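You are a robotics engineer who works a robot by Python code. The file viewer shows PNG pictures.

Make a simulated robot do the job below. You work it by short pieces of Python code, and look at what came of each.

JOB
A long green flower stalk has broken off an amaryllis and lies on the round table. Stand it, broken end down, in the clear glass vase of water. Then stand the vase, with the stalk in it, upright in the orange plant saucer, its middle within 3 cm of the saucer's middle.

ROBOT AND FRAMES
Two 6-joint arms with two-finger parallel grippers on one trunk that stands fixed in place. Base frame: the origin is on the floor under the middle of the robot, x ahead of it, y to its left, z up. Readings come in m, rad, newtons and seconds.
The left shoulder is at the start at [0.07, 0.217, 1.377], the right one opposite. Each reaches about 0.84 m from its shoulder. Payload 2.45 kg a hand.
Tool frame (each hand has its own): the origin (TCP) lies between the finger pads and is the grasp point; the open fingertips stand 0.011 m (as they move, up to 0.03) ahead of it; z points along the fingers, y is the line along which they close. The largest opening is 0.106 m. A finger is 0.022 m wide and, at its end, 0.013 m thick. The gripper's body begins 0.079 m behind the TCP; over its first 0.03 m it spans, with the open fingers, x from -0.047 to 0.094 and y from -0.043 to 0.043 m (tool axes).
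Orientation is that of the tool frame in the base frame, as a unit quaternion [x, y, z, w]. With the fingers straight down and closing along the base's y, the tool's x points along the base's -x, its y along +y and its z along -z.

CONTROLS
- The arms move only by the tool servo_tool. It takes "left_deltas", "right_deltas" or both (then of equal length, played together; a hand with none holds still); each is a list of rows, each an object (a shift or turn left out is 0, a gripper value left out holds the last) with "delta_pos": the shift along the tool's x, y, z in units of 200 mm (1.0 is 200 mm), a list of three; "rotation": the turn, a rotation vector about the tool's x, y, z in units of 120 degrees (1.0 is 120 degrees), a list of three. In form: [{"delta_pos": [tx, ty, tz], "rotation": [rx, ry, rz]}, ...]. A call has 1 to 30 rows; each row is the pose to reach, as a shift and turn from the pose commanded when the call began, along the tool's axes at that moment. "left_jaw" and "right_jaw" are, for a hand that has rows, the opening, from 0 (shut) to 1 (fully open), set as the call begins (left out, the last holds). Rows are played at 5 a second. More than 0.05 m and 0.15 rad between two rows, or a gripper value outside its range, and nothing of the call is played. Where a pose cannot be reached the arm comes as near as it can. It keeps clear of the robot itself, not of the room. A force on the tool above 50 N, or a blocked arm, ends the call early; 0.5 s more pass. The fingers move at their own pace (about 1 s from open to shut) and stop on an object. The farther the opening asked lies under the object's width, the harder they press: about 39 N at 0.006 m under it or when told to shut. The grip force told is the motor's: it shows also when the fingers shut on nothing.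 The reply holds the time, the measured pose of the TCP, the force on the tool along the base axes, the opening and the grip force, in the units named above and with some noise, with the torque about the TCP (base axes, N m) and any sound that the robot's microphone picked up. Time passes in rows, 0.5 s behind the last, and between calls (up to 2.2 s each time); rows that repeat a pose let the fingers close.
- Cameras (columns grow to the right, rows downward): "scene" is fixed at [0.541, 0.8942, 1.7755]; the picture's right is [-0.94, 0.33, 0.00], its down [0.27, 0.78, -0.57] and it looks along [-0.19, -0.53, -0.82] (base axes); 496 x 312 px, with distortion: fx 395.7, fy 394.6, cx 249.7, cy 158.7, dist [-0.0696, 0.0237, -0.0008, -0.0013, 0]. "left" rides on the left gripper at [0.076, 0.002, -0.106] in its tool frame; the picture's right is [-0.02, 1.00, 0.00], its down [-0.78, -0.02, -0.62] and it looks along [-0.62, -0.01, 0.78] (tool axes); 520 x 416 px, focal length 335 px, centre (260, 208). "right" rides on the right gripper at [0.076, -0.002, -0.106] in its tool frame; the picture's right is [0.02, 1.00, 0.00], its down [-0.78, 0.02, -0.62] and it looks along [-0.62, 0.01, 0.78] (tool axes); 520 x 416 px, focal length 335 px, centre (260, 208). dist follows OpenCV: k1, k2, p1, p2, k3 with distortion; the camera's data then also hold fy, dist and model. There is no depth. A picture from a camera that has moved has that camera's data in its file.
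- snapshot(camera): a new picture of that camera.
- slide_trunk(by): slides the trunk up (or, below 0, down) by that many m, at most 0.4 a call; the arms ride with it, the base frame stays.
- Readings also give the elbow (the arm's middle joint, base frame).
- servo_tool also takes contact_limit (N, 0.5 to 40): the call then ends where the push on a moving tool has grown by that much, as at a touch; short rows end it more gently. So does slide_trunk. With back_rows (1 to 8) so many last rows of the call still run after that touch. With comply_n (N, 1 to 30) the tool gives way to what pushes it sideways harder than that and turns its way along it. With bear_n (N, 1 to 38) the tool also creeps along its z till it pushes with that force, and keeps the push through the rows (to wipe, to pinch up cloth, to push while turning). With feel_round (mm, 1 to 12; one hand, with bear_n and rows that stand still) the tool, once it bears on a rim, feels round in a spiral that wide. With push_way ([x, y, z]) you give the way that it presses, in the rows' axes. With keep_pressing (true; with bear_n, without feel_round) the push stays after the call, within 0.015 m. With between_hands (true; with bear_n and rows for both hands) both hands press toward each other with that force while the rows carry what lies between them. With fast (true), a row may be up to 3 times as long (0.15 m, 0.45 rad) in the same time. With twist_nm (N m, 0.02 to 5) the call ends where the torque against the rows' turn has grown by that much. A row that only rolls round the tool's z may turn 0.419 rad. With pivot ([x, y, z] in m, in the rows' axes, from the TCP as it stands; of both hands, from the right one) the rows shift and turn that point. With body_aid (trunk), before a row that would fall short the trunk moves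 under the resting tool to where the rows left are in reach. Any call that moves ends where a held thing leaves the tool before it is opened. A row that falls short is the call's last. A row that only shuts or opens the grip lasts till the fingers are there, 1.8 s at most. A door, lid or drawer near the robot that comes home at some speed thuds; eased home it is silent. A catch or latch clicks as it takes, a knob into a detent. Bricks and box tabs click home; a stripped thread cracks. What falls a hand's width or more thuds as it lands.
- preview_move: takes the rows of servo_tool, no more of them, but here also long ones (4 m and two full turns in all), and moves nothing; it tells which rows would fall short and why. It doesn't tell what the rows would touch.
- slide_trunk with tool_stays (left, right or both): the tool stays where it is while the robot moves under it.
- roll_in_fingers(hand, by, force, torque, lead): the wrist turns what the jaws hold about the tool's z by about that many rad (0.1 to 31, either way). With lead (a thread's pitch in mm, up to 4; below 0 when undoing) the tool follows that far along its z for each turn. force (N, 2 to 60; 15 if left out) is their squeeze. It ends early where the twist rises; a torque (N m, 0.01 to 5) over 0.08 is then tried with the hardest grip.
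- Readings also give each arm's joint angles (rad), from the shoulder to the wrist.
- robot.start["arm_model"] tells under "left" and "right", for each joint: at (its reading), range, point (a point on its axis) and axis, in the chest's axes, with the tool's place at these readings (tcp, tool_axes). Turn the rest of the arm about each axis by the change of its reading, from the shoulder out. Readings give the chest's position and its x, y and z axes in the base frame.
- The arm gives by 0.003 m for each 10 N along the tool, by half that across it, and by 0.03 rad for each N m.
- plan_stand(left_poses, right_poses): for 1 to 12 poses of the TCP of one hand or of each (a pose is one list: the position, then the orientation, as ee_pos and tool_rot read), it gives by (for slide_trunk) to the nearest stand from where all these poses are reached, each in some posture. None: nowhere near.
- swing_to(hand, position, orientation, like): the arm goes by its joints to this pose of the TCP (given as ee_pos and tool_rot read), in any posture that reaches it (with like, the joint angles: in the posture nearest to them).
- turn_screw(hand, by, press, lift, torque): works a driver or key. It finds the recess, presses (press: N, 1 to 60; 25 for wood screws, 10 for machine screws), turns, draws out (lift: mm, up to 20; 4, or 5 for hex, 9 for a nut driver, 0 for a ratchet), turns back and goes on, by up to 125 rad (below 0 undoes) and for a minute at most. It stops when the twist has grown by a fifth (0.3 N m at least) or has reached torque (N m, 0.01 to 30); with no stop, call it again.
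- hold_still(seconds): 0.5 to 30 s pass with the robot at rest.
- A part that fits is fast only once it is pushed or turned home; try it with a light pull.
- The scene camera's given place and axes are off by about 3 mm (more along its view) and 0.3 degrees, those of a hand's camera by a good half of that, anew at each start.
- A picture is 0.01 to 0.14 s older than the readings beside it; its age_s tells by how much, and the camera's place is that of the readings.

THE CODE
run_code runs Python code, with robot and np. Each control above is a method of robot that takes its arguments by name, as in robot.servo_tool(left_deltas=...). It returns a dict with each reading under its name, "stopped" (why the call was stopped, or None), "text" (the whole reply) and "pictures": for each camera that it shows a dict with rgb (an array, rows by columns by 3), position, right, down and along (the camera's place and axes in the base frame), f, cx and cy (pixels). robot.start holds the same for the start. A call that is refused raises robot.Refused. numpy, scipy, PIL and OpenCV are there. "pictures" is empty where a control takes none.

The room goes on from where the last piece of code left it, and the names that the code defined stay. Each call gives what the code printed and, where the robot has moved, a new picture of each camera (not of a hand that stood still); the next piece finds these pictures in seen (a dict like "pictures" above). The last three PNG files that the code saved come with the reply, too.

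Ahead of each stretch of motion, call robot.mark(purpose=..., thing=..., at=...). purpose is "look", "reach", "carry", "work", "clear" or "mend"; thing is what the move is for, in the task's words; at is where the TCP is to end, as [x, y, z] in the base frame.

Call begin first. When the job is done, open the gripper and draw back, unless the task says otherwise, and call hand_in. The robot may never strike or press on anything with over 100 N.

Request:
begin()

```text
The code runs in /workdir/runs/start0.
clock: 0.0
left_ee_pos: [0.39, 0.478, 1.3802]
left_tool_rot: [0.001, 1.0, 0.0, -0.001]
left_ft_force: [0.9, 0.2, -0.1]
left_ft_torque: [0.02, -0.01, 0.01]
left_finger_gap: 0.1061
left_grasp_force: 0.1
left_joint angles: [0.197, 2.114, 0.0, 1.649, 2.124, -1.724, 0.068]
left_elbow: [0.0697, 0.4709, 1.5322]
right_ee_pos: [0.6274, 0.0288, 1.3004]
right_tool_rot: [0.0, 1.0, -0.001, 0.0]
right_ft_force: [0.3, -0.4, -0.5]
right_ft_torque: [-0.03, -0.01, 0.01]
right_finger_gap: 0.1062
right_grasp_force: 0.0
right_joint angles: [1.607, -0.41, 0.0, 0.38, 0.016, -1.983, 0.417]
right_elbow: [0.3418, -0.1004, 1.416]
trunk travel left (down, up): [-0.85, 0.09]
chest position: [0.0037, 0.0036, 1.3763]
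chest axes: [[1.0, 0.0, -0.003], [0.0, 1.0, -0.002], [0.003, 0.002, 1.0]]
at 0 s; pictures: scene, right, left
```

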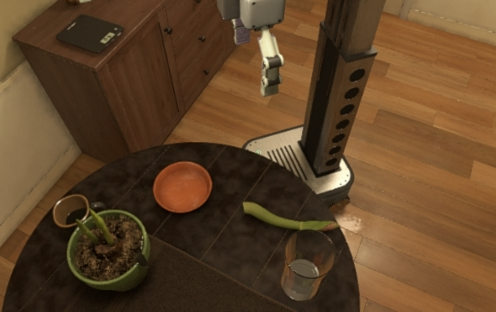

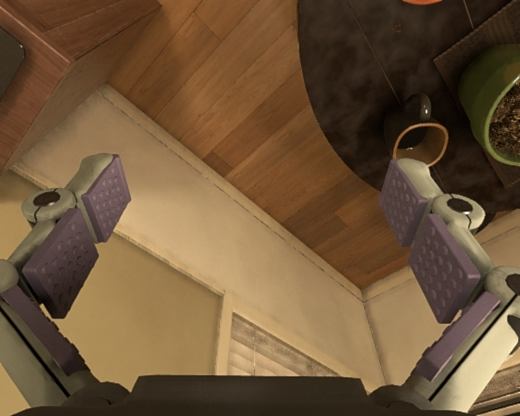

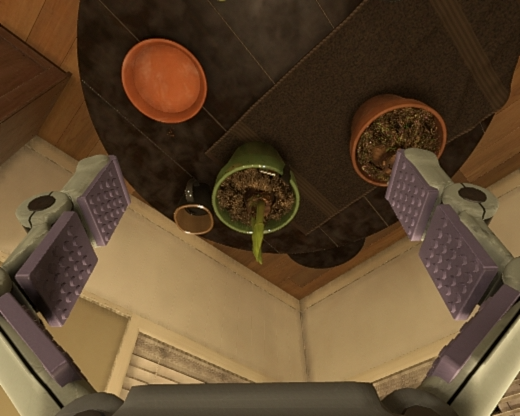

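```python
from PIL import Image
import cv2, json
S=robot.start
print(S.keys())
for k,v in S['pictures'].items():
    print(k,{a:(b if a!='rgb' else b.shape) for a,b in v.items()})
print(json.dumps(S['arm_model'],default=lambda o:np.asarray(o).tolist()))
def up(rgb,box,s,name):
    im=Image.fromarray(rgb).crop(box); im=im.resize((int(im.width*s),int(im.height*s)),Image.BICUBIC); im.save(name)
up(S['pictures']['scene']['rgb'],(0,0,496,312),3,'a.png')
up(S['pictures']['scene']['rgb'],(220,170,380,312),7,'b.png')
up(S['pictures']['left']['rgb'],(0,0,520,416),2.5,'c.png')
```

```text
dict_keys(['stopped', 'text', 'clock', 'left_ee_pos', 'left_tool_rot', 'left_ft_force', 'left_ft_torque', 'left_finger_gap', 'left_grasp_force', 'left_joint angles', 'left_elbow', 'right_ee_pos', 'right_tool_rot', 'right_ft_force', 'right_ft_torque', 'right_finger_gap', 'right_grasp_force', 'right_joint angles', 'right_elbow', 'trunk travel left (down, up)', 'chest position', 'chest axes', 'pictures', 'arm_model'])
scene {'position': array([0.541 , 0.8942, 1.7755]), 'right': array([-0.9434,  0.3317,  0.    ]), 'down': array([ 0.2735,  0.778 , -0.5656]), 'along': array([-0.1876, -0.5336, -0.8247]), 'f': 395.7, 'cx': 249.7, 'cy': 158.7, 'fy': 394.6, 'dist': array([-0.0696,  0.0237, -0.0008, -0.0013,  0.    ]), 'model': 'radial', 'age_s': 0.102, 'rgb': (312, 496, 3)}
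right {'position': array([0.5517, 0.0272, 1.4074]), 'right': array([-2.140e-02,  9.998e-01, -7.000e-04]), 'down': array([0.7834, 0.0172, 0.6214]), 'along': array([ 0.6212,  0.0127, -0.7835]), 'f': 335.2, 'cx': 260.0, 'cy': 208.0, 'age_s': 0.095, 'rgb': (416, 520, 3)}
left {'position': array([0.3131, 0.4779, 1.4874]), 'right': array([2.140e-02, 9.998e-01, 3.000e-04]), 'down': array([ 0.7846, -0.0169,  0.6199]), 'along': array([ 0.6198, -0.013 , -0.7847]), 'f': 335.2, 'cx': 260.0, 'cy': 208.0, 'age_s': 0.099, 'rgb': (416, 520, 3)}
{"left": {"at": [0.1967, 2.11394, 0.0, 1.64986, 2.12476, -1.72456, 0.06754], "range": [[-1.15192, 2.96706], [-0.40143, 2.56563], [0.0, 0.0], [0.03491, 2.51327], [-2.86234, 2.86234], [-2.00713, 0.95993], [-3.00197, 3.00197]], "point": [[0.0658, 0.1449, 0.0009], [0.0658, 0.2139, 0.0011], [0.0567, 0.2902, 0.0465], [0.0643, 0.4684, 0.1582], [0.1652, 0.4866, 0.1899], [0.3812, 0.4717, 0.2245], [0.3814, 0.4719, 0.1695]], "axis": [[0.0, -1.0, -0.002], [0.9801, -0.0004, 0.1983], [0.0, 0.0, 0.0], [0.1698, 0.5186, -0.838], [-0.9852, 0.0679, -0.1576], [-0.0682, -0.9977, -0.0035], [-0.0047, -0.0032, 1.0]], "slides": [false, false, false, false, false, false, false], "tcp": [0.3822, 0.4724, 0.0075], "tool_axes": [[-1.0, 0.0008, -0.0047], [0.0007, 1.0, 0.0032], [0.0047, 0.0032, -1.0]]}, "right": {"at": [1.60832, -0.41015, 0.0, 0.37996, 0.01658, -1.98339, 0.41661], "range": [[-1.15192, 2.96706], [-0.40143, 2.56563], [0.0, 0.0], [0.03491, 2.51327], [-2.86234, 2.86234], [-2.00713, 0.95993], [-3.00197, 3.00197]], "point": [[0.0658, -0.1504, 0.0003], [0.0658, -0.2194, 0.0002], [0.1476, -0.1838, 0.0036], [0.3373, -0.1008, 0.041], [0.4347, -0.0583, 0.0559], [0.618, 0.0227, 0.1448], [0.6182, 0.0229, 0.0898]], "axis": [[0.0, -1.0, -0.002], [0.0405, 0.002, -0.9992], [0.0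, 0.0, 0.0], [0.3985, -0.9171, 0.0143], [0.8359, 0.3695, 0.4058], [0.4046, -0.9145, -0.0008], [0.0045, 0.0028, -1.0]], "slides": [false, false, false, false, false, false, false], "tcp": [0.619, 0.0233, -0.0722], "tool_axes": [[-1.0, 0.0001, -0.0045], [0.0001, 1.0, 0.0028], [0.0045, 0.0028, -1.0]]}}
at 0 s; pictures: a.png, b.png, c.png
```

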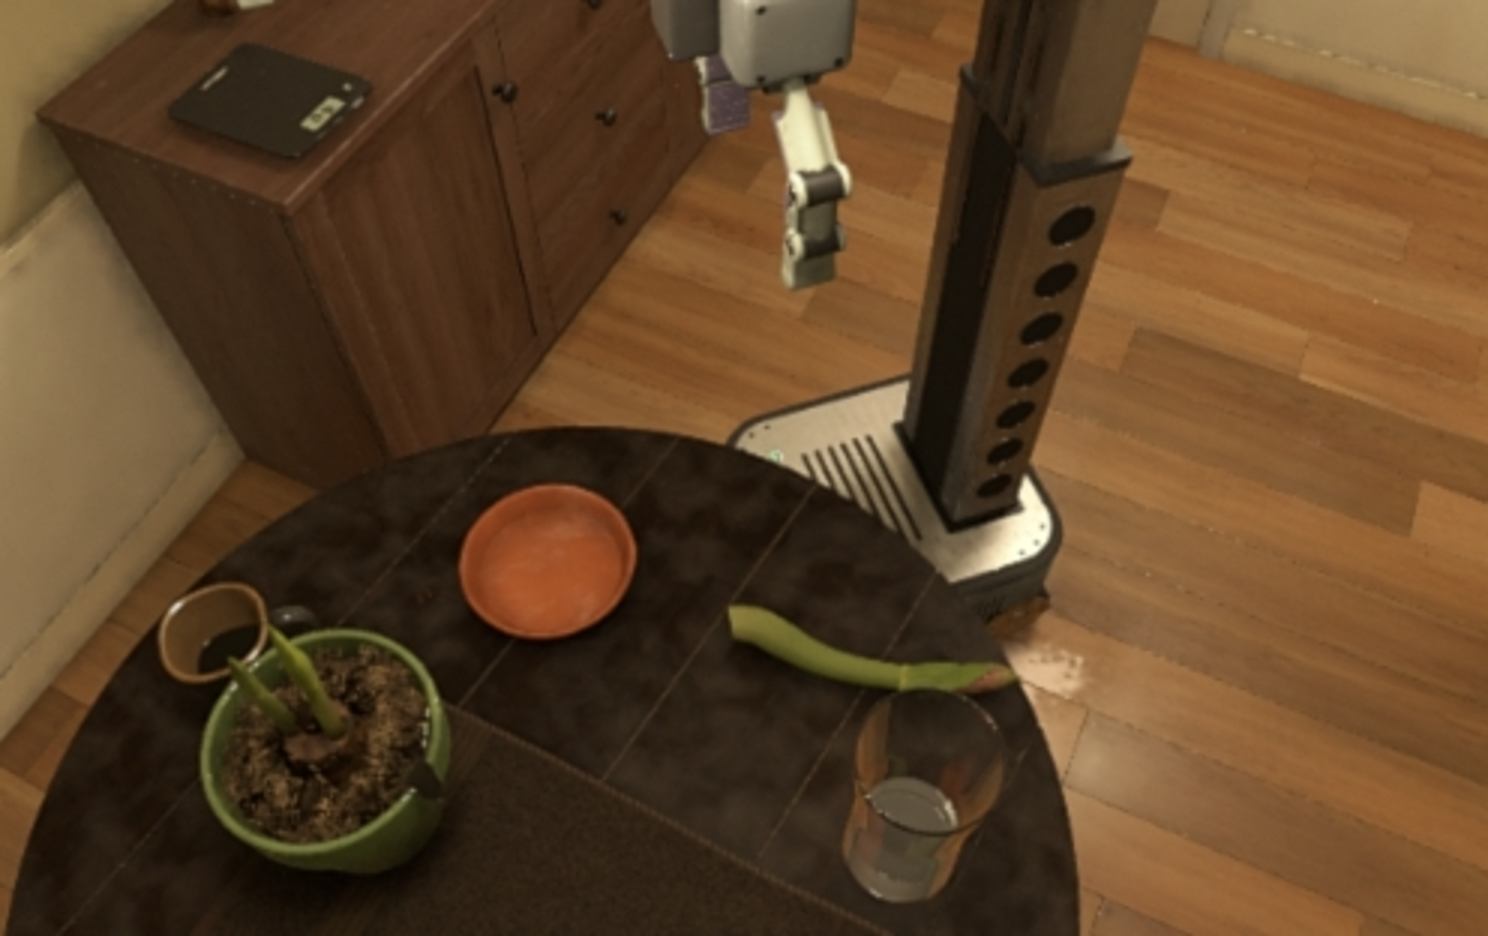

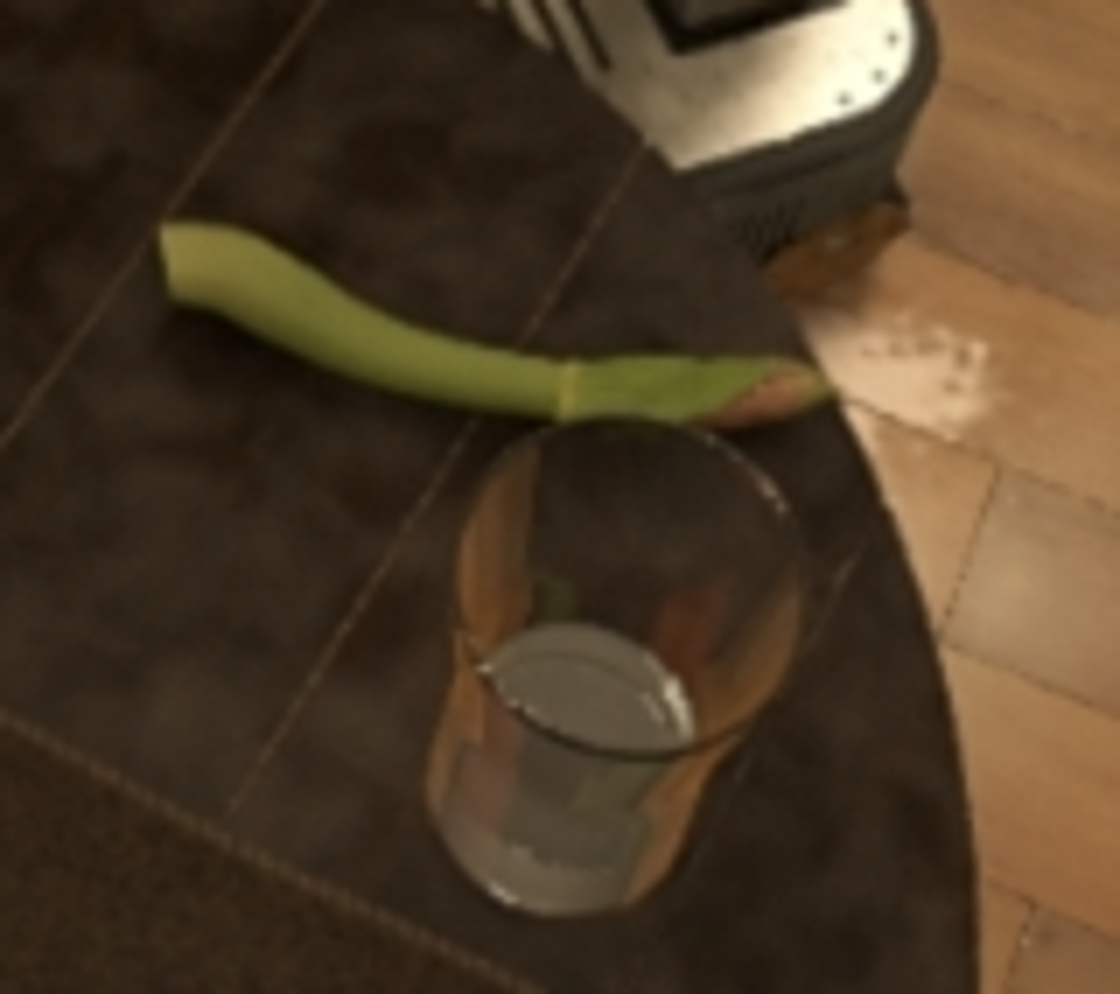

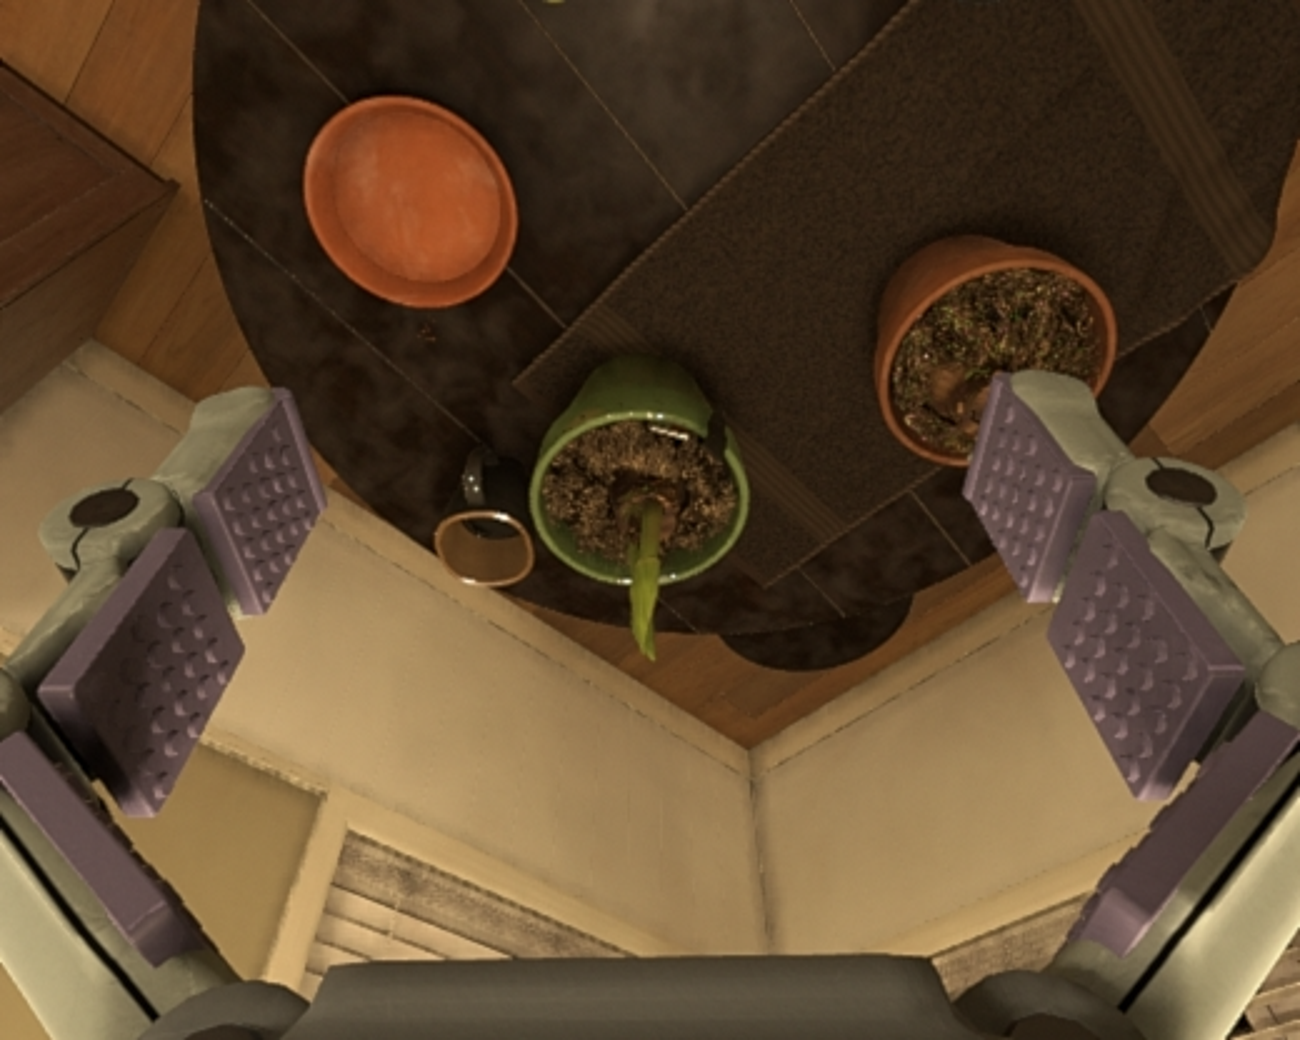

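```python
from scipy.spatial.transform import Rotation as R
from scipy.optimize import least_squares
def ray(c,u,v):
    if 'dist' in c:
        K=np.array([[c['f'],0,c['cx']],[0,c['fy'],c['cy']],[0,0,1]])
        x,y=cv2.undistortPoints(np.array([[[u,v]]],float),K,np.array(c['dist']))[0,0]
    else:
        x,y=(u-c['cx'])/c['f'],(v-c['cy'])/c['f']
    d=np.array(c['along'])+x*np.array(c['right'])+y*np.array(c['down'])
    return np.array(c['position']),d/np.linalg.norm(d)
def onz(c,u,v,z):
    p,d=ray(c,u,v); return p+d*(z-p[2])/d[2]
def proj(c,P):
    P=np.atleast_2d(P)-c['position']
    z=P@c['along']; x=P@c['right']/z; y=P@c['down']/z
    if 'dist' in c:
        k1,k2,p1,p2,k3=c['dist']; r=x*x+y*y; s=1+k1*r+k2*r*r+k3*r**3
        x,y=x*s+2*p1*x*y+p2*(r+2*x*x), y*s+p1*(r+2*y*y)+2*p2*x*y
    return np.stack([c['cx']+c['f']*x,c['cy']+c.get('fy',c['f'])*y],1)
def tri(obs):
    A=np.zeros((3,3));b=np.zeros(3)
    for c,u,v in obs:
        p,d=ray(c,u,v);M=np.eye(3)-np.outer(d,d);A+=M;b+=M@p
    X=np.linalg.solve(A,b)
    return X,[np.round(proj(c,X)[0]-[u,v],1) for c,u,v in obs]
def avg(cam,n=6):
    L=[]
    for i in range(n):
        r=robot.snapshot(camera=cam); c=r['pictures'][cam]; L.append(c['rgb'].astype(float))
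    c=dict(c); c['rgb']=np.mean(L,0).round().astype(np.uint8); return c
sc=avg('scene',8); lc=avg('left',4); rc=avg('right',4)
np.set_printoptions(precision=4,suppress=True)
def orange(c,box):
    im=c['rgb'].astype(int)
    m=((im[...,0]>110)&(im[...,0]-im[...,1]>55)).astype(np.uint8)
    mm=np.zeros_like(m); mm[box[1]:box[3],box[0]:box[2]]=m[box[1]:box[3],box[0]:box[2]]
    cs,_=cv2.findContours(mm,cv2.RETR_EXTERNAL,cv2.CHAIN_APPROX_NONE)
    return max(cs,key=len)[:,0,:].astype(float)
cs=orange(sc,(145,155,220,220)); cl=orange(lc,(115,30,215,130))
print(cv2.fitEllipse(cs.astype(np.float32)),cv2.fitEllipse(cl.astype(np.float32)))
def res(p):
    o=[]
    for c,cc in((sc,cs),(lc,cl)):
        for u,v in cc:
            o.append(np.linalg.norm(onz(c,u,v,p[2])[:2]-p[:2])-p[3])
    return o
f=least_squares(res,[.5,.3,.77,.08]);print(f.x,np.std(f.fun))
print(tri([(sc,(727)/3,608/3),(lc,222,0)]))
print(tri([(sc,603/3-.5,780/3-.5),(lc,686/2.5-.5,210/2.5-.5)]))
print(tri([(sc,757/3-.5,860/3-.5),(lc,834/2.5-.5,70/2.5-.5)]))
print(tri([(sc,460/3-.5,708/3-.5),(lc,565/2.5-.5,328/2.5-.5)]))
print(tri([(sc,424/3-.5,595/3-.5),(lc,428/2.5-.5,333/2.5-.5),(rc,397,28)]))
def gam(rgb,g=.6): return (255*(rgb/255.)**g).astype(np.uint8)
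up(gam(sc['rgb']),(220,170,380,312),8,'b.png')
up(gam(sc['rgb']),(0,100,380,312),4,'a.png')
```

```text
((181.9629669189453, 186.63209533691406), (48.45860290527344, 56.86617660522461), 74.62828826904297) ((163.64849853515625, 80.38728332519531), (75.7986068725586, 90.26220703125), 133.4348602294922)
[0.5345 0.2771 0.7867 0.0834] 0.0019183416691266636
(array([0.3894, 0.4107, 0.8247]), [array([1. , 0.3]), array([-0.8,  1.6])])
(array([0.5435, 0.5039, 0.7707]), [array([-0.9, -0.4]), array([ 0.7, -1. ])])
(array([0.44  , 0.6161, 0.7726]), [array([-1. , -0.2]), array([ 0.8, -1.3])])
(array([0.649 , 0.3932, 0.7681]), [array([-1. , -0.6]), array([ 0.8, -1.1])])
(array([0.6585, 0.2635, 0.7628]), [array([-0.7, -0.2]), array([0.9, 0.8]), array([-0.2, -2.6])])
at 0 s; pictures: b.png, a.png
```

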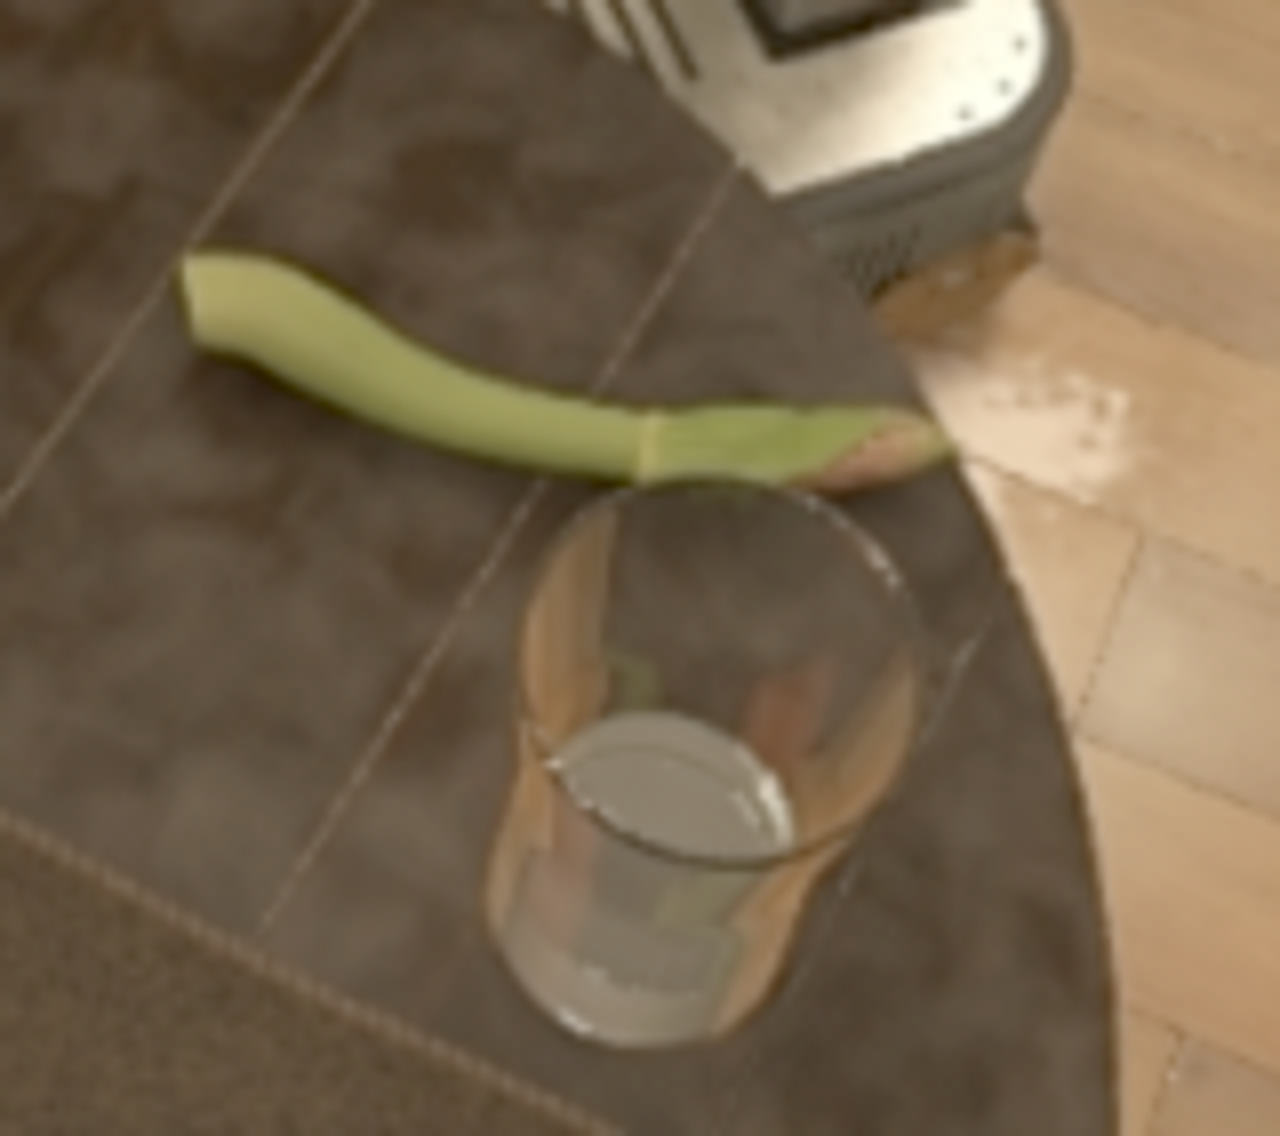

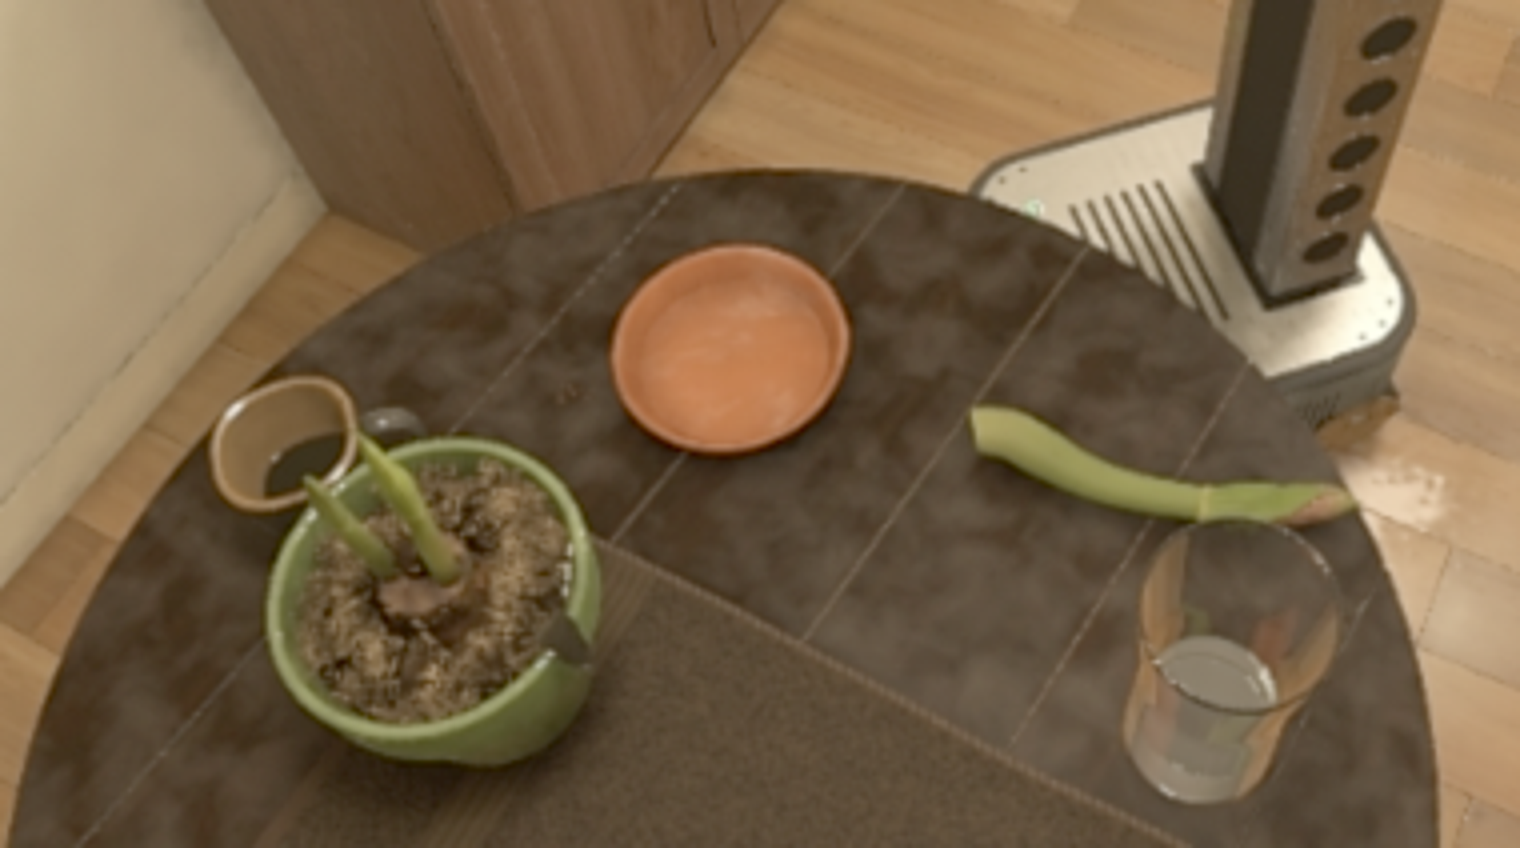

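```python
ZT=0.767
def b2p(x,y): return (220+x/8-.5,170+y/8-.5)
for n,(x,y),(x2,y2) in [('end',(183,258),(195,345)),('a',(280,258),(255,358)),('b',(370,318),(335,405)),('c',(470,372),(445,452)),('d',(570,400),(560,475)),('collar',(655,412),(648,482)),('e',(780,405),(780,490)),('f',(880,408),(880,480)),('tip',(955,445),(955,447))]:
    A=onz(sc,*b2p(x,y),ZT+.015);B=onz(sc,*b2p(x2,y2),ZT+.015)
    print(n,(A+B)/2,np.linalg.norm(A-B))
rim=[(700,479),(790,490),(850,535),(893,585),(918,660),(910,745),(860,825),(790,858),(720,862),(640,838),(580,800),(535,735),(520,670),(540,580),(580,520),(635,488)]
bot=[(500,945),(525,990),(570,1028),(640,1048),(715,1035),(760,1005)]
def circ(c,pts,z):
    P=np.array([onz(c,u,v,z)[:2] for u,v in pts])
    f=least_squares(lambda p:np.linalg.norm(P-p[:2],axis=1)-p[2],[*P.mean(0),.05]);return f.x,np.std(f.fun)
print('bot',circ(sc,[b2p(*p) for p in bot],ZT+.003))
for h in (.12,.14,.16,.18,.2,.22,.25): print(h,circ(sc,[b2p(*p) for p in rim],ZT+h))
wat=[(555,765),(590,728),(660,711),(730,730),(775,775),(795,830)]
for h in (.04,.06,.08,.1): print('w',h,circ(sc,[b2p(*p) for p in wat],ZT+h))
# table edge
te=[(10,830),(90,570),(280,360),(520,215),(790,170),(970,195),(1250,360),(1360,510),(1438,800)]
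print(circ(sc,[(x/4-.5,100+y/4-.5) for x,y in te],ZT))
print('pot',tri([(sc,430/4,100+587/4),(lc,639/2.5,497/2.5)]))
print('leaf',tri([(sc,355/4,100+430/4),(lc,652/2.5,660/2.5)]))
print('pot2',onz(lc,995/2.5,360/2.5,ZT+.14))
```

```text
end [0.3874 0.4015 0.782 ] 0.03466545192846301
a [0.3621 0.413  0.782 ] 0.04040279193827217
b [0.3413 0.4426 0.782 ] 0.03593538725788265
c [0.314  0.4727 0.782 ] 0.0318243144299879
d [0.2828 0.494  0.782 ] 0.028595253422355794
collar [0.2562 0.5073 0.782 ] 0.026539041400526417
e [0.2147 0.5222 0.782 ] 0.03197691821856153
f [0.1817 0.5327 0.782 ] 0.027186436685017634
tip [0.1577 0.5422 0.782 ] 0.000756142637765869
bot (array([0.3173, 0.6455, 0.0497]), np.float64(0.0002826328055664568))
0.12 (array([0.295 , 0.6194, 0.0596]), np.float64(0.000795252435956636))
0.14 (array([0.3005, 0.6256, 0.0582]), np.float64(0.0007773514244550895))
0.16 (array([0.306 , 0.6318, 0.0569]), np.float64(0.000759450412953511))
0.18 (array([0.3116, 0.6379, 0.0555]), np.float64(0.0007415494014519792))
0.2 (array([0.3171, 0.6441, 0.0542]), np.float64(0.0007236483899504138))
0.22 (array([0.3227, 0.6503, 0.0529]), np.float64(0.0007057473784488693))
0.25 (array([0.331 , 0.6596, 0.0508]), np.float64(0.0006788958611965145))
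w 0.04 (array([0.3115, 0.6401, 0.0404]), np.float64(0.00022913567543731686))
w 0.06 (array([0.3163, 0.6453, 0.0396]), np.float64(0.00022440391136014737))
w 0.08 (array([0.321 , 0.6506, 0.0388]), np.float64(0.00021967214728296398))
w 0.1 (array([0.3258, 0.6558, 0.0379]), np.float64(0.00021494038320577373))
(array([0.6078, 0.549 , 0.4547]), np.float64(0.0030031541574801397))
pot (array([0.738 , 0.4608, 0.9156]), [array([-0.6, -0.4]), array([ 0.5, -0.6])])
leaf (array([0.7143, 0.4726, 1.1206]), [array([-1.2, -1. ]), array([ 1.2, -1.3])])
pot2 [0.6209 0.7362 0.907 ]
at 0 s; pictures: none, as the robot has not moved
```

```python
from scipy.spatial.transform import Slerp
AM=S['arm_model']['left']
q_at=np.array(AM['at']);PT=np.array(AM['point']);AX=np.array(AM['axis']);RG=np.array(AM['range'])
CH=np.array(S['chest position']);CA=np.array(S['chest axes']).T
def fk(q,dz=0,full=False):
    Rm=np.eye(3);t=np.zeros(3);pts=[]
    for i in range(7):
        pts.append(Rm@PT[i]+t)
        if i==2: continue
        Ri=R.from_rotvec(AX[i]/np.linalg.norm(AX[i])*(q[i]-q_at[i])).as_matrix()
        t=t+Rm@(PT[i]-Ri@PT[i]);Rm=Rm@Ri
    p=CA@(Rm@np.array(AM['tcp'])+t)+CH+[0,0,dz];M=CA@Rm@np.array(AM['tool_axes']).T
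    if full: return p,M,np.array([CA@x+CH+[0,0,dz] for x in pts])
    return p,M
print(fk(q_at))
IDX=[0,1,3,4,5,6]
def ik(p,M,q0,dz=0,lim=True):
    def f(x):
        q=np.zeros(7);q[IDX]=x;pp,MM=fk(q,dz)
        return np.r_[pp-p,0.3*R.from_matrix(MM@M.T).as_rotvec()]
    x0=np.clip(np.array(q0)[IDX],RG[IDX,0]+1e-3,RG[IDX,1]-1e-3)
    s=least_squares(f,x0,bounds=(RG[IDX,0],RG[IDX,1]),max_nfev=60)
    q=np.zeros(7);q[IDX]=s.x;return q,np.linalg.norm(s.fun)
def ori(yaw,pitch):
    # yaw: heading of the camera side when fingers point down; pitch: fingers swung from down toward that heading (90 = level, camera on top)
    y,p=np.radians([yaw,pitch]);h=np.array([np.cos(y),np.sin(y),0]);Z=np.array([0,0,1.])
    z=-Z*np.cos(p)+h*np.sin(p);x=h*np.cos(p)+Z*np.sin(p);return np.stack([x,np.cross(z,x),z],1)
def allik(p,M,dz=0,n=25):
    out=[];rg=np.random.default_rng(0)
    for i in range(n):
        q,e=ik(p,M,rg.uniform(RG[:,0],RG[:,1]+1e-9),dz)
        if e<1e-4 and not any(np.abs(q-o).max()<.05 for o in out): out.append(q)
    return out
for dz in (0,-.15):
  for n,p,M in [('grasp',[.25,.51,.8],ori(152,-30)),('hover',[.317,.645,1.17],ori(60,60)),('in',[.317,.645,.97],ori(60,60)),('hover90',[.317,.645,1.17],ori(90,60)),('in90',[.317,.645,.97],ori(90,60)),('vase',[.317,.645,.87],ori(60,90)),('vase90',[.317,.645,.87],ori(90,90)),('saucer',[.535,.277,.88],ori(10,90)),('saucer40',[.535,.277,.88],ori(40,90))]:
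    print(dz,n,[np.round(q,2).tolist() for q in allik(np.array(p),M,dz,14)])
```

```text
(array([0.3859, 0.476 , 1.3817]), array([[-1.    ,  0.0007,  0.0017],
       [ 0.0008,  1.    ,  0.0012],
       [-0.0017,  0.0012, -1.    ]]))
0 grasp [[-0.79, 1.01, 0.0, 1.32, 2.18, -0.48, -1.61], [-0.79, 1.01, 0.0, 1.32, -0.96, 0.48, 1.53]]
0 hover []
0 in []
0 hover90 []
0 in90 [[-0.45, 0.98, 0.0, 1.69, -0.11, -1.47, -1.18]]
0 vase [[-0.29, 0.49, 0.0, 0.96, -1.62, -0.98, -0.53]]
0 vase90 [[0.06, 0.38, 0.0, 0.71, -1.31, -1.28, -0.81]]
0 saucer [[-0.11, 0.05, 0.0, 1.12, 0.33, 0.58, 2.91], [-0.11, 0.05, 0.0, 1.12, -2.81, -0.58, -0.23]]
0 saucer40 [[0.08, -0.15, 0.0, 0.89, -2.24, -0.97, -0.82]]
-0.15 grasp []
-0.15 hover []
-0.15 in []
-0.15 hover90 []
-0.15 in90 []
-0.15 vase [[-0.8, 1.02, 0.0, 1.71, -0.91, -1.3, -0.82]]
-0.15 vase90 [[-0.34, 0.69, 0.0, 1.56, -0.88, -1.56, -1.23]]
-0.15 saucer [[-0.33, 0.09, 0.0, 1.81, 1.25, 0.21, 1.98], [-0.33, 0.09, 0.0, 1.81, -1.89, -0.21, -1.16]]
-0.15 saucer40 [[-0.17, -0.27, 0.0, 1.65, 1.19, 0.68, 1.72], [-0.17, -0.27, 0.0, 1.65, -1.95, -0.68, -1.42]]
at 0 s; pictures: none, as the robot has not moved
```

```python
def margin(q): return np.min(np.minimum(q-RG[:,0],RG[:,1]-q)[IDX])
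for dz in (0.08,0,-.15,-.3):
  for pitch in (60,75,90):
    for yaw in (0,20,40,60,90,120):
        o=[]
        for z in (1.17,.97):
            s=allik(np.array([.317,.645,z]),ori(yaw,pitch),dz,6)
            o.append([np.round(q[IDX],2).tolist() for q in s])
        if o[0] or o[1]: print(dz,pitch,yaw,o)
```

```text
0.08 60 0 [[], [[-0.68, 1.03, 0.99, 0.21, 0.67, -2.28]]]
0.08 60 20 [[], [[-0.86, 1.08, 1.3, -1.87, -0.43, 0.09]]]
0.08 60 40 [[], [[-0.83, 1.04, 1.48, 2.25, 0.55, 2.4], [-0.82, 1.04, 1.48, -0.89, -0.55, -0.74]]]
0.08 60 60 [[], [[-0.65, 0.9, 1.54, -0.5, -0.84, -1.11]]]
0.08 60 90 [[], [[-0.28, 0.68, 1.41, -0.4, -1.28, -1.26]]]
0.08 60 120 [[], [[0.15, 0.56, 0.99, -0.42, -1.57, -1.17]]]
0.08 75 20 [[], [[-0.65, 0.85, 1.09, -2.25, -0.66, 0.24], [-0.65, 0.85, 1.09, 0.89, 0.66, -2.9]]]
0.08 75 40 [[], [[-0.66, 0.8, 1.31, 1.68, 0.67, 2.68], [-0.66, 0.8, 1.31, -1.46, -0.67, -0.47]]]
0.08 75 60 [[], [[-0.53, 0.69, 1.38, 2.12, 0.88, 2.23], [-0.53, 0.69, 1.38, -1.02, -0.88, -0.91]]]
0.08 75 90 [[], [[-0.18, 0.52, 1.22, -0.83, -1.28, -1.13]]]
0.08 75 120 [[], [[0.33, 0.44, 0.62, -0.8, -1.53, -1.03]]]
0.08 90 20 [[], [[-0.36, 0.68, 0.7, -2.55, -1.01, 0.39]]]
0.08 90 40 [[], [[-0.46, 0.62, 1.01, 1.2, 0.88, 2.97], [-0.45, 0.62, 1.01, -1.94, -0.88, -0.17]]]
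0.08 90 60 [[], [[-0.36, 0.53, 1.1, -1.52, -0.99, -0.62]]]
0.08 90 90 [[[-0.47, 0.97, 1.79, -0.61, -1.76, -1.23]], [[-0.03, 0.41, 0.89, -1.24, -1.31, -0.9]]]
0.08 90 120 [[[0.05, 0.67, 1.38, -0.86, -1.97, -1.46]], []]
0 60 90 [[], [[-0.45, 0.98, 1.69, -0.11, -1.47, -1.18]]]
0 60 120 [[[-0.42, 1.75, 1.75, 0.92, -1.88, -0.8]], [[0.02, 0.71, 1.33, -0.25, -1.79, -1.24]]]
0 75 0 [[], [[-0.97, 1.2, 1.14, 0.85, 0.94, -2.64], [-0.97, 1.2, 1.14, -2.29, -0.94, 0.5]]]
0 75 40 [[], [[-1.12, 1.32, 1.65, -0.94, -1.03, -0.42]]]
0 75 60 [[], [[-0.81, 1.06, 1.71, -0.66, -1.13, -0.87]]]
0 75 90 [[], [[-0.35, 0.73, 1.57, -0.6, -1.48, -1.23]]]
0 75 120 [[], [[0.12, 0.56, 1.14, -0.66, -1.77, -1.25]]]
0 90 0 [[], [[-0.58, 0.92, 0.83, -2.64, -1.16, 0.62]]]
0 90 20 [[], [[-0.81, 0.96, 1.23, -1.98, -0.96, 0.1]]]
0 90 40 [[], [[-0.79, 0.9, 1.44, -1.46, -0.98, -0.42]]]
0 90 60 [[], [[-0.62, 0.76, 1.51, -1.16, -1.13, -0.82]]]
0 90 90 [[], [[-0.24, 0.56, 1.35, -1.02, -1.46, -1.14]]]
0 90 120 [[], [[0.24, 0.46, 0.83, -1.0, -1.74, -1.14]]]
-0.15 90 90 [[], [[-0.56, 1.18, 1.88, -0.41, -1.85, -1.14]]]
at 0 s; pictures: none, as the robot has not moved
```

```python
VC=np.array([.317,.645])
for dz in (0,.08):
  for al in (30,20):
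    for yaw in (100,110,120,130,140):
        h=np.array([np.cos(np.radians(yaw)),np.sin(np.radians(yaw)),0])
        q=np.array([0,.7,0,1.3,-.25,-1.7,-1.2]);o=[]
        for ez,lean in ((.012,0),(.11,5),(.22,0),(.22,15),(.22,25)):
            M=ori(yaw,90-al-lean);l=np.radians(lean)
            g=np.r_[VC,ZT+ez]+.17*(np.array([0,0,np.cos(l)])-h*np.sin(l))
            qq,e=ik(g-.016*M[:,2],M,q,dz);o.append('%s q1 %.2f q2 %.2f q6 %.2f'%('ok' if e<1e-4 else 'XX',qq[0],qq[1],qq[5]))
        print(dz,al,yaw,' | '.join(o))
# vase profile from outline
def prof(c,u,v,C):
    p,d=ray(c,u,v);t=-((p[:2]-C)@d[:2])/(d[:2]@d[:2]);X=p+t*d;return np.linalg.norm(X[:2]-C),X[2]-ZT
im=cv2.resize(gam(sc['rgb'])[220:312,265:350],None,fx=12,fy=12,interpolation=cv2.INTER_CUBIC);im0=im.copy()
th=np.linspace(0,2*np.pi,60)
for hh,r in [(.003,.047),(.03,.05),(.06,.046),(.09,.043),(.12,.044),(.16,.049),(.2,.054)]:
    P=np.stack([VC[0]+r*np.cos(th),VC[1]+r*np.sin(th),0*th+ZT+hh],1)
    for u,v in (proj(sc,P)+.5-[265,220])*12: cv2.circle(im,(int(u),int(v)),1,(0,255,255),-1)
Image.fromarray(np.hstack([im0,im])).save('a.png')
```

```text
0 30 100 ok q1 -0.26 q2 0.78 q6 -1.60 | XX q1 -0.61 q2 1.57 q6 -1.62 | XX q1 -0.36 q2 1.57 q6 -1.89 | XX q1 -0.22 q2 1.57 q6 -1.87 | XX q1 -0.17 q2 1.57 q6 -1.82
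0 30 110 ok q1 -0.10 q2 0.71 q6 -1.70 | ok q1 -0.21 q2 1.08 q6 -1.91 | XX q1 -0.32 q2 1.57 q6 -1.95 | XX q1 -0.19 q2 1.57 q6 -1.91 | XX q1 -0.14 q2 1.57 q6 -1.85
0 30 120 ok q1 0.05 q2 0.65 q6 -1.78 | XX q1 -0.02 q2 0.92 q6 -2.01 | XX q1 -0.28 q2 1.56 q6 -2.01 | XX q1 -0.10 q2 1.48 q6 -2.01 | ok q1 -0.00 q2 1.39 q6 -2.01
0 30 130 ok q1 0.21 q2 0.62 q6 -1.84 | XX q1 0.17 q2 0.81 q6 -2.01 | XX q1 0.35 q2 0.87 q6 -2.01 | XX q1 -0.11 q2 1.52 q6 -2.01 | XX q1 0.01 q2 1.40 q6 -2.01
0 30 140 ok q1 0.39 q2 0.59 q6 -1.86 | XX q1 0.41 q2 0.71 q6 -2.01 | XX q1 0.71 q2 0.73 q6 -2.01 | XX q1 -0.12 q2 1.55 q6 -2.01 | XX q1 0.03 q2 1.41 q6 -2.01
0 20 100 ok q1 -0.20 q2 0.64 q6 -1.59 | ok q1 -0.34 q2 1.03 q6 -1.85 | XX q1 -0.46 q2 1.57 q6 -1.95 | XX q1 -0.31 q2 1.57 q6 -1.93 | XX q1 -0.25 q2 1.57 q6 -1.89
0 20 110 ok q1 -0.04 q2 0.59 q6 -1.69 | ok q1 -0.13 q2 0.86 q6 -1.95 | ok q1 -0.58 q2 1.84 q6 -1.87 | ok q1 -0.25 q2 1.53 q6 -1.99 | XX q1 -0.21 q2 1.57 q6 -1.91
0 20 120 ok q1 0.12 q2 0.55 q6 -1.76 | XX q1 0.05 q2 0.75 q6 -2.01 | XX q1 0.13 q2 0.88 q6 -2.01 | XX q1 -0.24 q2 1.57 q6 -2.01 | XX q1 -0.12 q2 1.46 q6 -2.01
0 20 130 ok q1 0.30 q2 0.53 q6 -1.81 | XX q1 0.25 q2 0.67 q6 -2.01 | XX q1 0.39 q2 0.74 q6 -2.01 | XX q1 0.49 q2 0.73 q6 -2.01 | XX q1 -0.11 q2 1.49 q6 -2.01
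0 20 140 ok q1 0.55 q2 0.51 q6 -1.80 | XX q1 0.48 q2 0.62 q6 -2.01 | XX q1 0.68 q2 0.67 q6 -2.01 | XX q1 0.87 q2 0.63 q6 -2.01 | XX q1 0.92 q2 0.63 q6 -2.01
0.08 30 100 ok q1 -0.12 q2 0.58 q6 -1.39 | ok q1 -0.30 q2 0.90 q6 -1.66 | XX q1 -0.58 q2 1.57 q6 -1.71 | XX q1 -0.46 q2 1.57 q6 -1.66 | XX q1 -0.41 q2 1.57 q6 -1.59
0.08 30 110 ok q1 0.02 q2 0.54 q6 -1.48 | ok q1 -0.13 q2 0.79 q6 -1.77 | ok q1 -0.24 q2 1.16 q6 -1.95 | ok q1 -0.32 q2 1.43 q6 -1.80 | XX q1 -0.37 q2 1.57 q6 -1.62
0.08 30 120 ok q1 0.19 q2 0.51 q6 -1.55 | ok q1 0.03 q2 0.72 q6 -1.85 | XX q1 -0.06 q2 1.01 q6 -2.01 | XX q1 -0.06 q2 1.13 q6 -2.01 | ok q1 -0.02 q2 1.13 q6 -1.98
0.08 30 130 ok q1 0.40 q2 0.49 q6 -1.56 | ok q1 0.18 q2 0.67 q6 -1.90 | XX q1 0.19 q2 0.82 q6 -2.01 | XX q1 -0.02 q2 1.13 q6 -2.01 | XX q1 0.08 q2 1.07 q6 -2.01
0.08 30 140 XX q1 0.69 q2 0.49 q6 -1.48 | ok q1 0.35 q2 0.64 q6 -1.93 | XX q1 0.47 q2 0.71 q6 -2.01 | XX q1 0.44 q2 0.77 q6 -2.01 | XX q1 0.17 q2 1.01 q6 -2.01
0.08 20 100 ok q1 -0.05 q2 0.47 q6 -1.38 | ok q1 -0.24 q2 0.72 q6 -1.67 | ok q1 -0.38 q2 1.14 q6 -1.89 | XX q1 -0.54 q2 1.57 q6 -1.74 | XX q1 -0.48 q2 1.57 q6 -1.68
0.08 20 110 ok q1 0.11 q2 0.45 q6 -1.47 | ok q1 -0.08 q2 0.64 q6 -1.76 | ok q1 -0.16 q2 0.93 q6 -1.99 | XX q1 -0.17 q2 1.07 q6 -2.01 | ok q1 -0.14 q2 1.10 q6 -1.99
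0.08 20 120 ok q1 0.32 q2 0.43 q6 -1.51 | ok q1 0.09 q2 0.60 q6 -1.84 | XX q1 0.04 q2 0.78 q6 -2.01 | XX q1 -0.00 q2 0.92 q6 -2.01 | XX q1 -0.05 q2 1.05 q6 -2.01
0.08 20 130 XX q1 0.63 q2 0.43 q6 -1.46 | ok q1 0.26 q2 0.56 q6 -1.89 | XX q1 0.26 q2 0.69 q6 -2.01 | XX q1 0.30 q2 0.71 q6 -2.01 | XX q1 0.18 q2 0.85 q6 -2.01
0.08 20 140 XX q1 0.66 q2 0.45 q6 -1.55 | ok q1 0.46 q2 0.54 q6 -1.90 | XX q1 0.51 q2 0.63 q6 -2.01 | XX q1 0.58 q2 0.63 q6 -2.01 | XX q1 0.56 q2 0.66 q6 -2.01
at 0 s; pictures: none, as the robot has not moved
```

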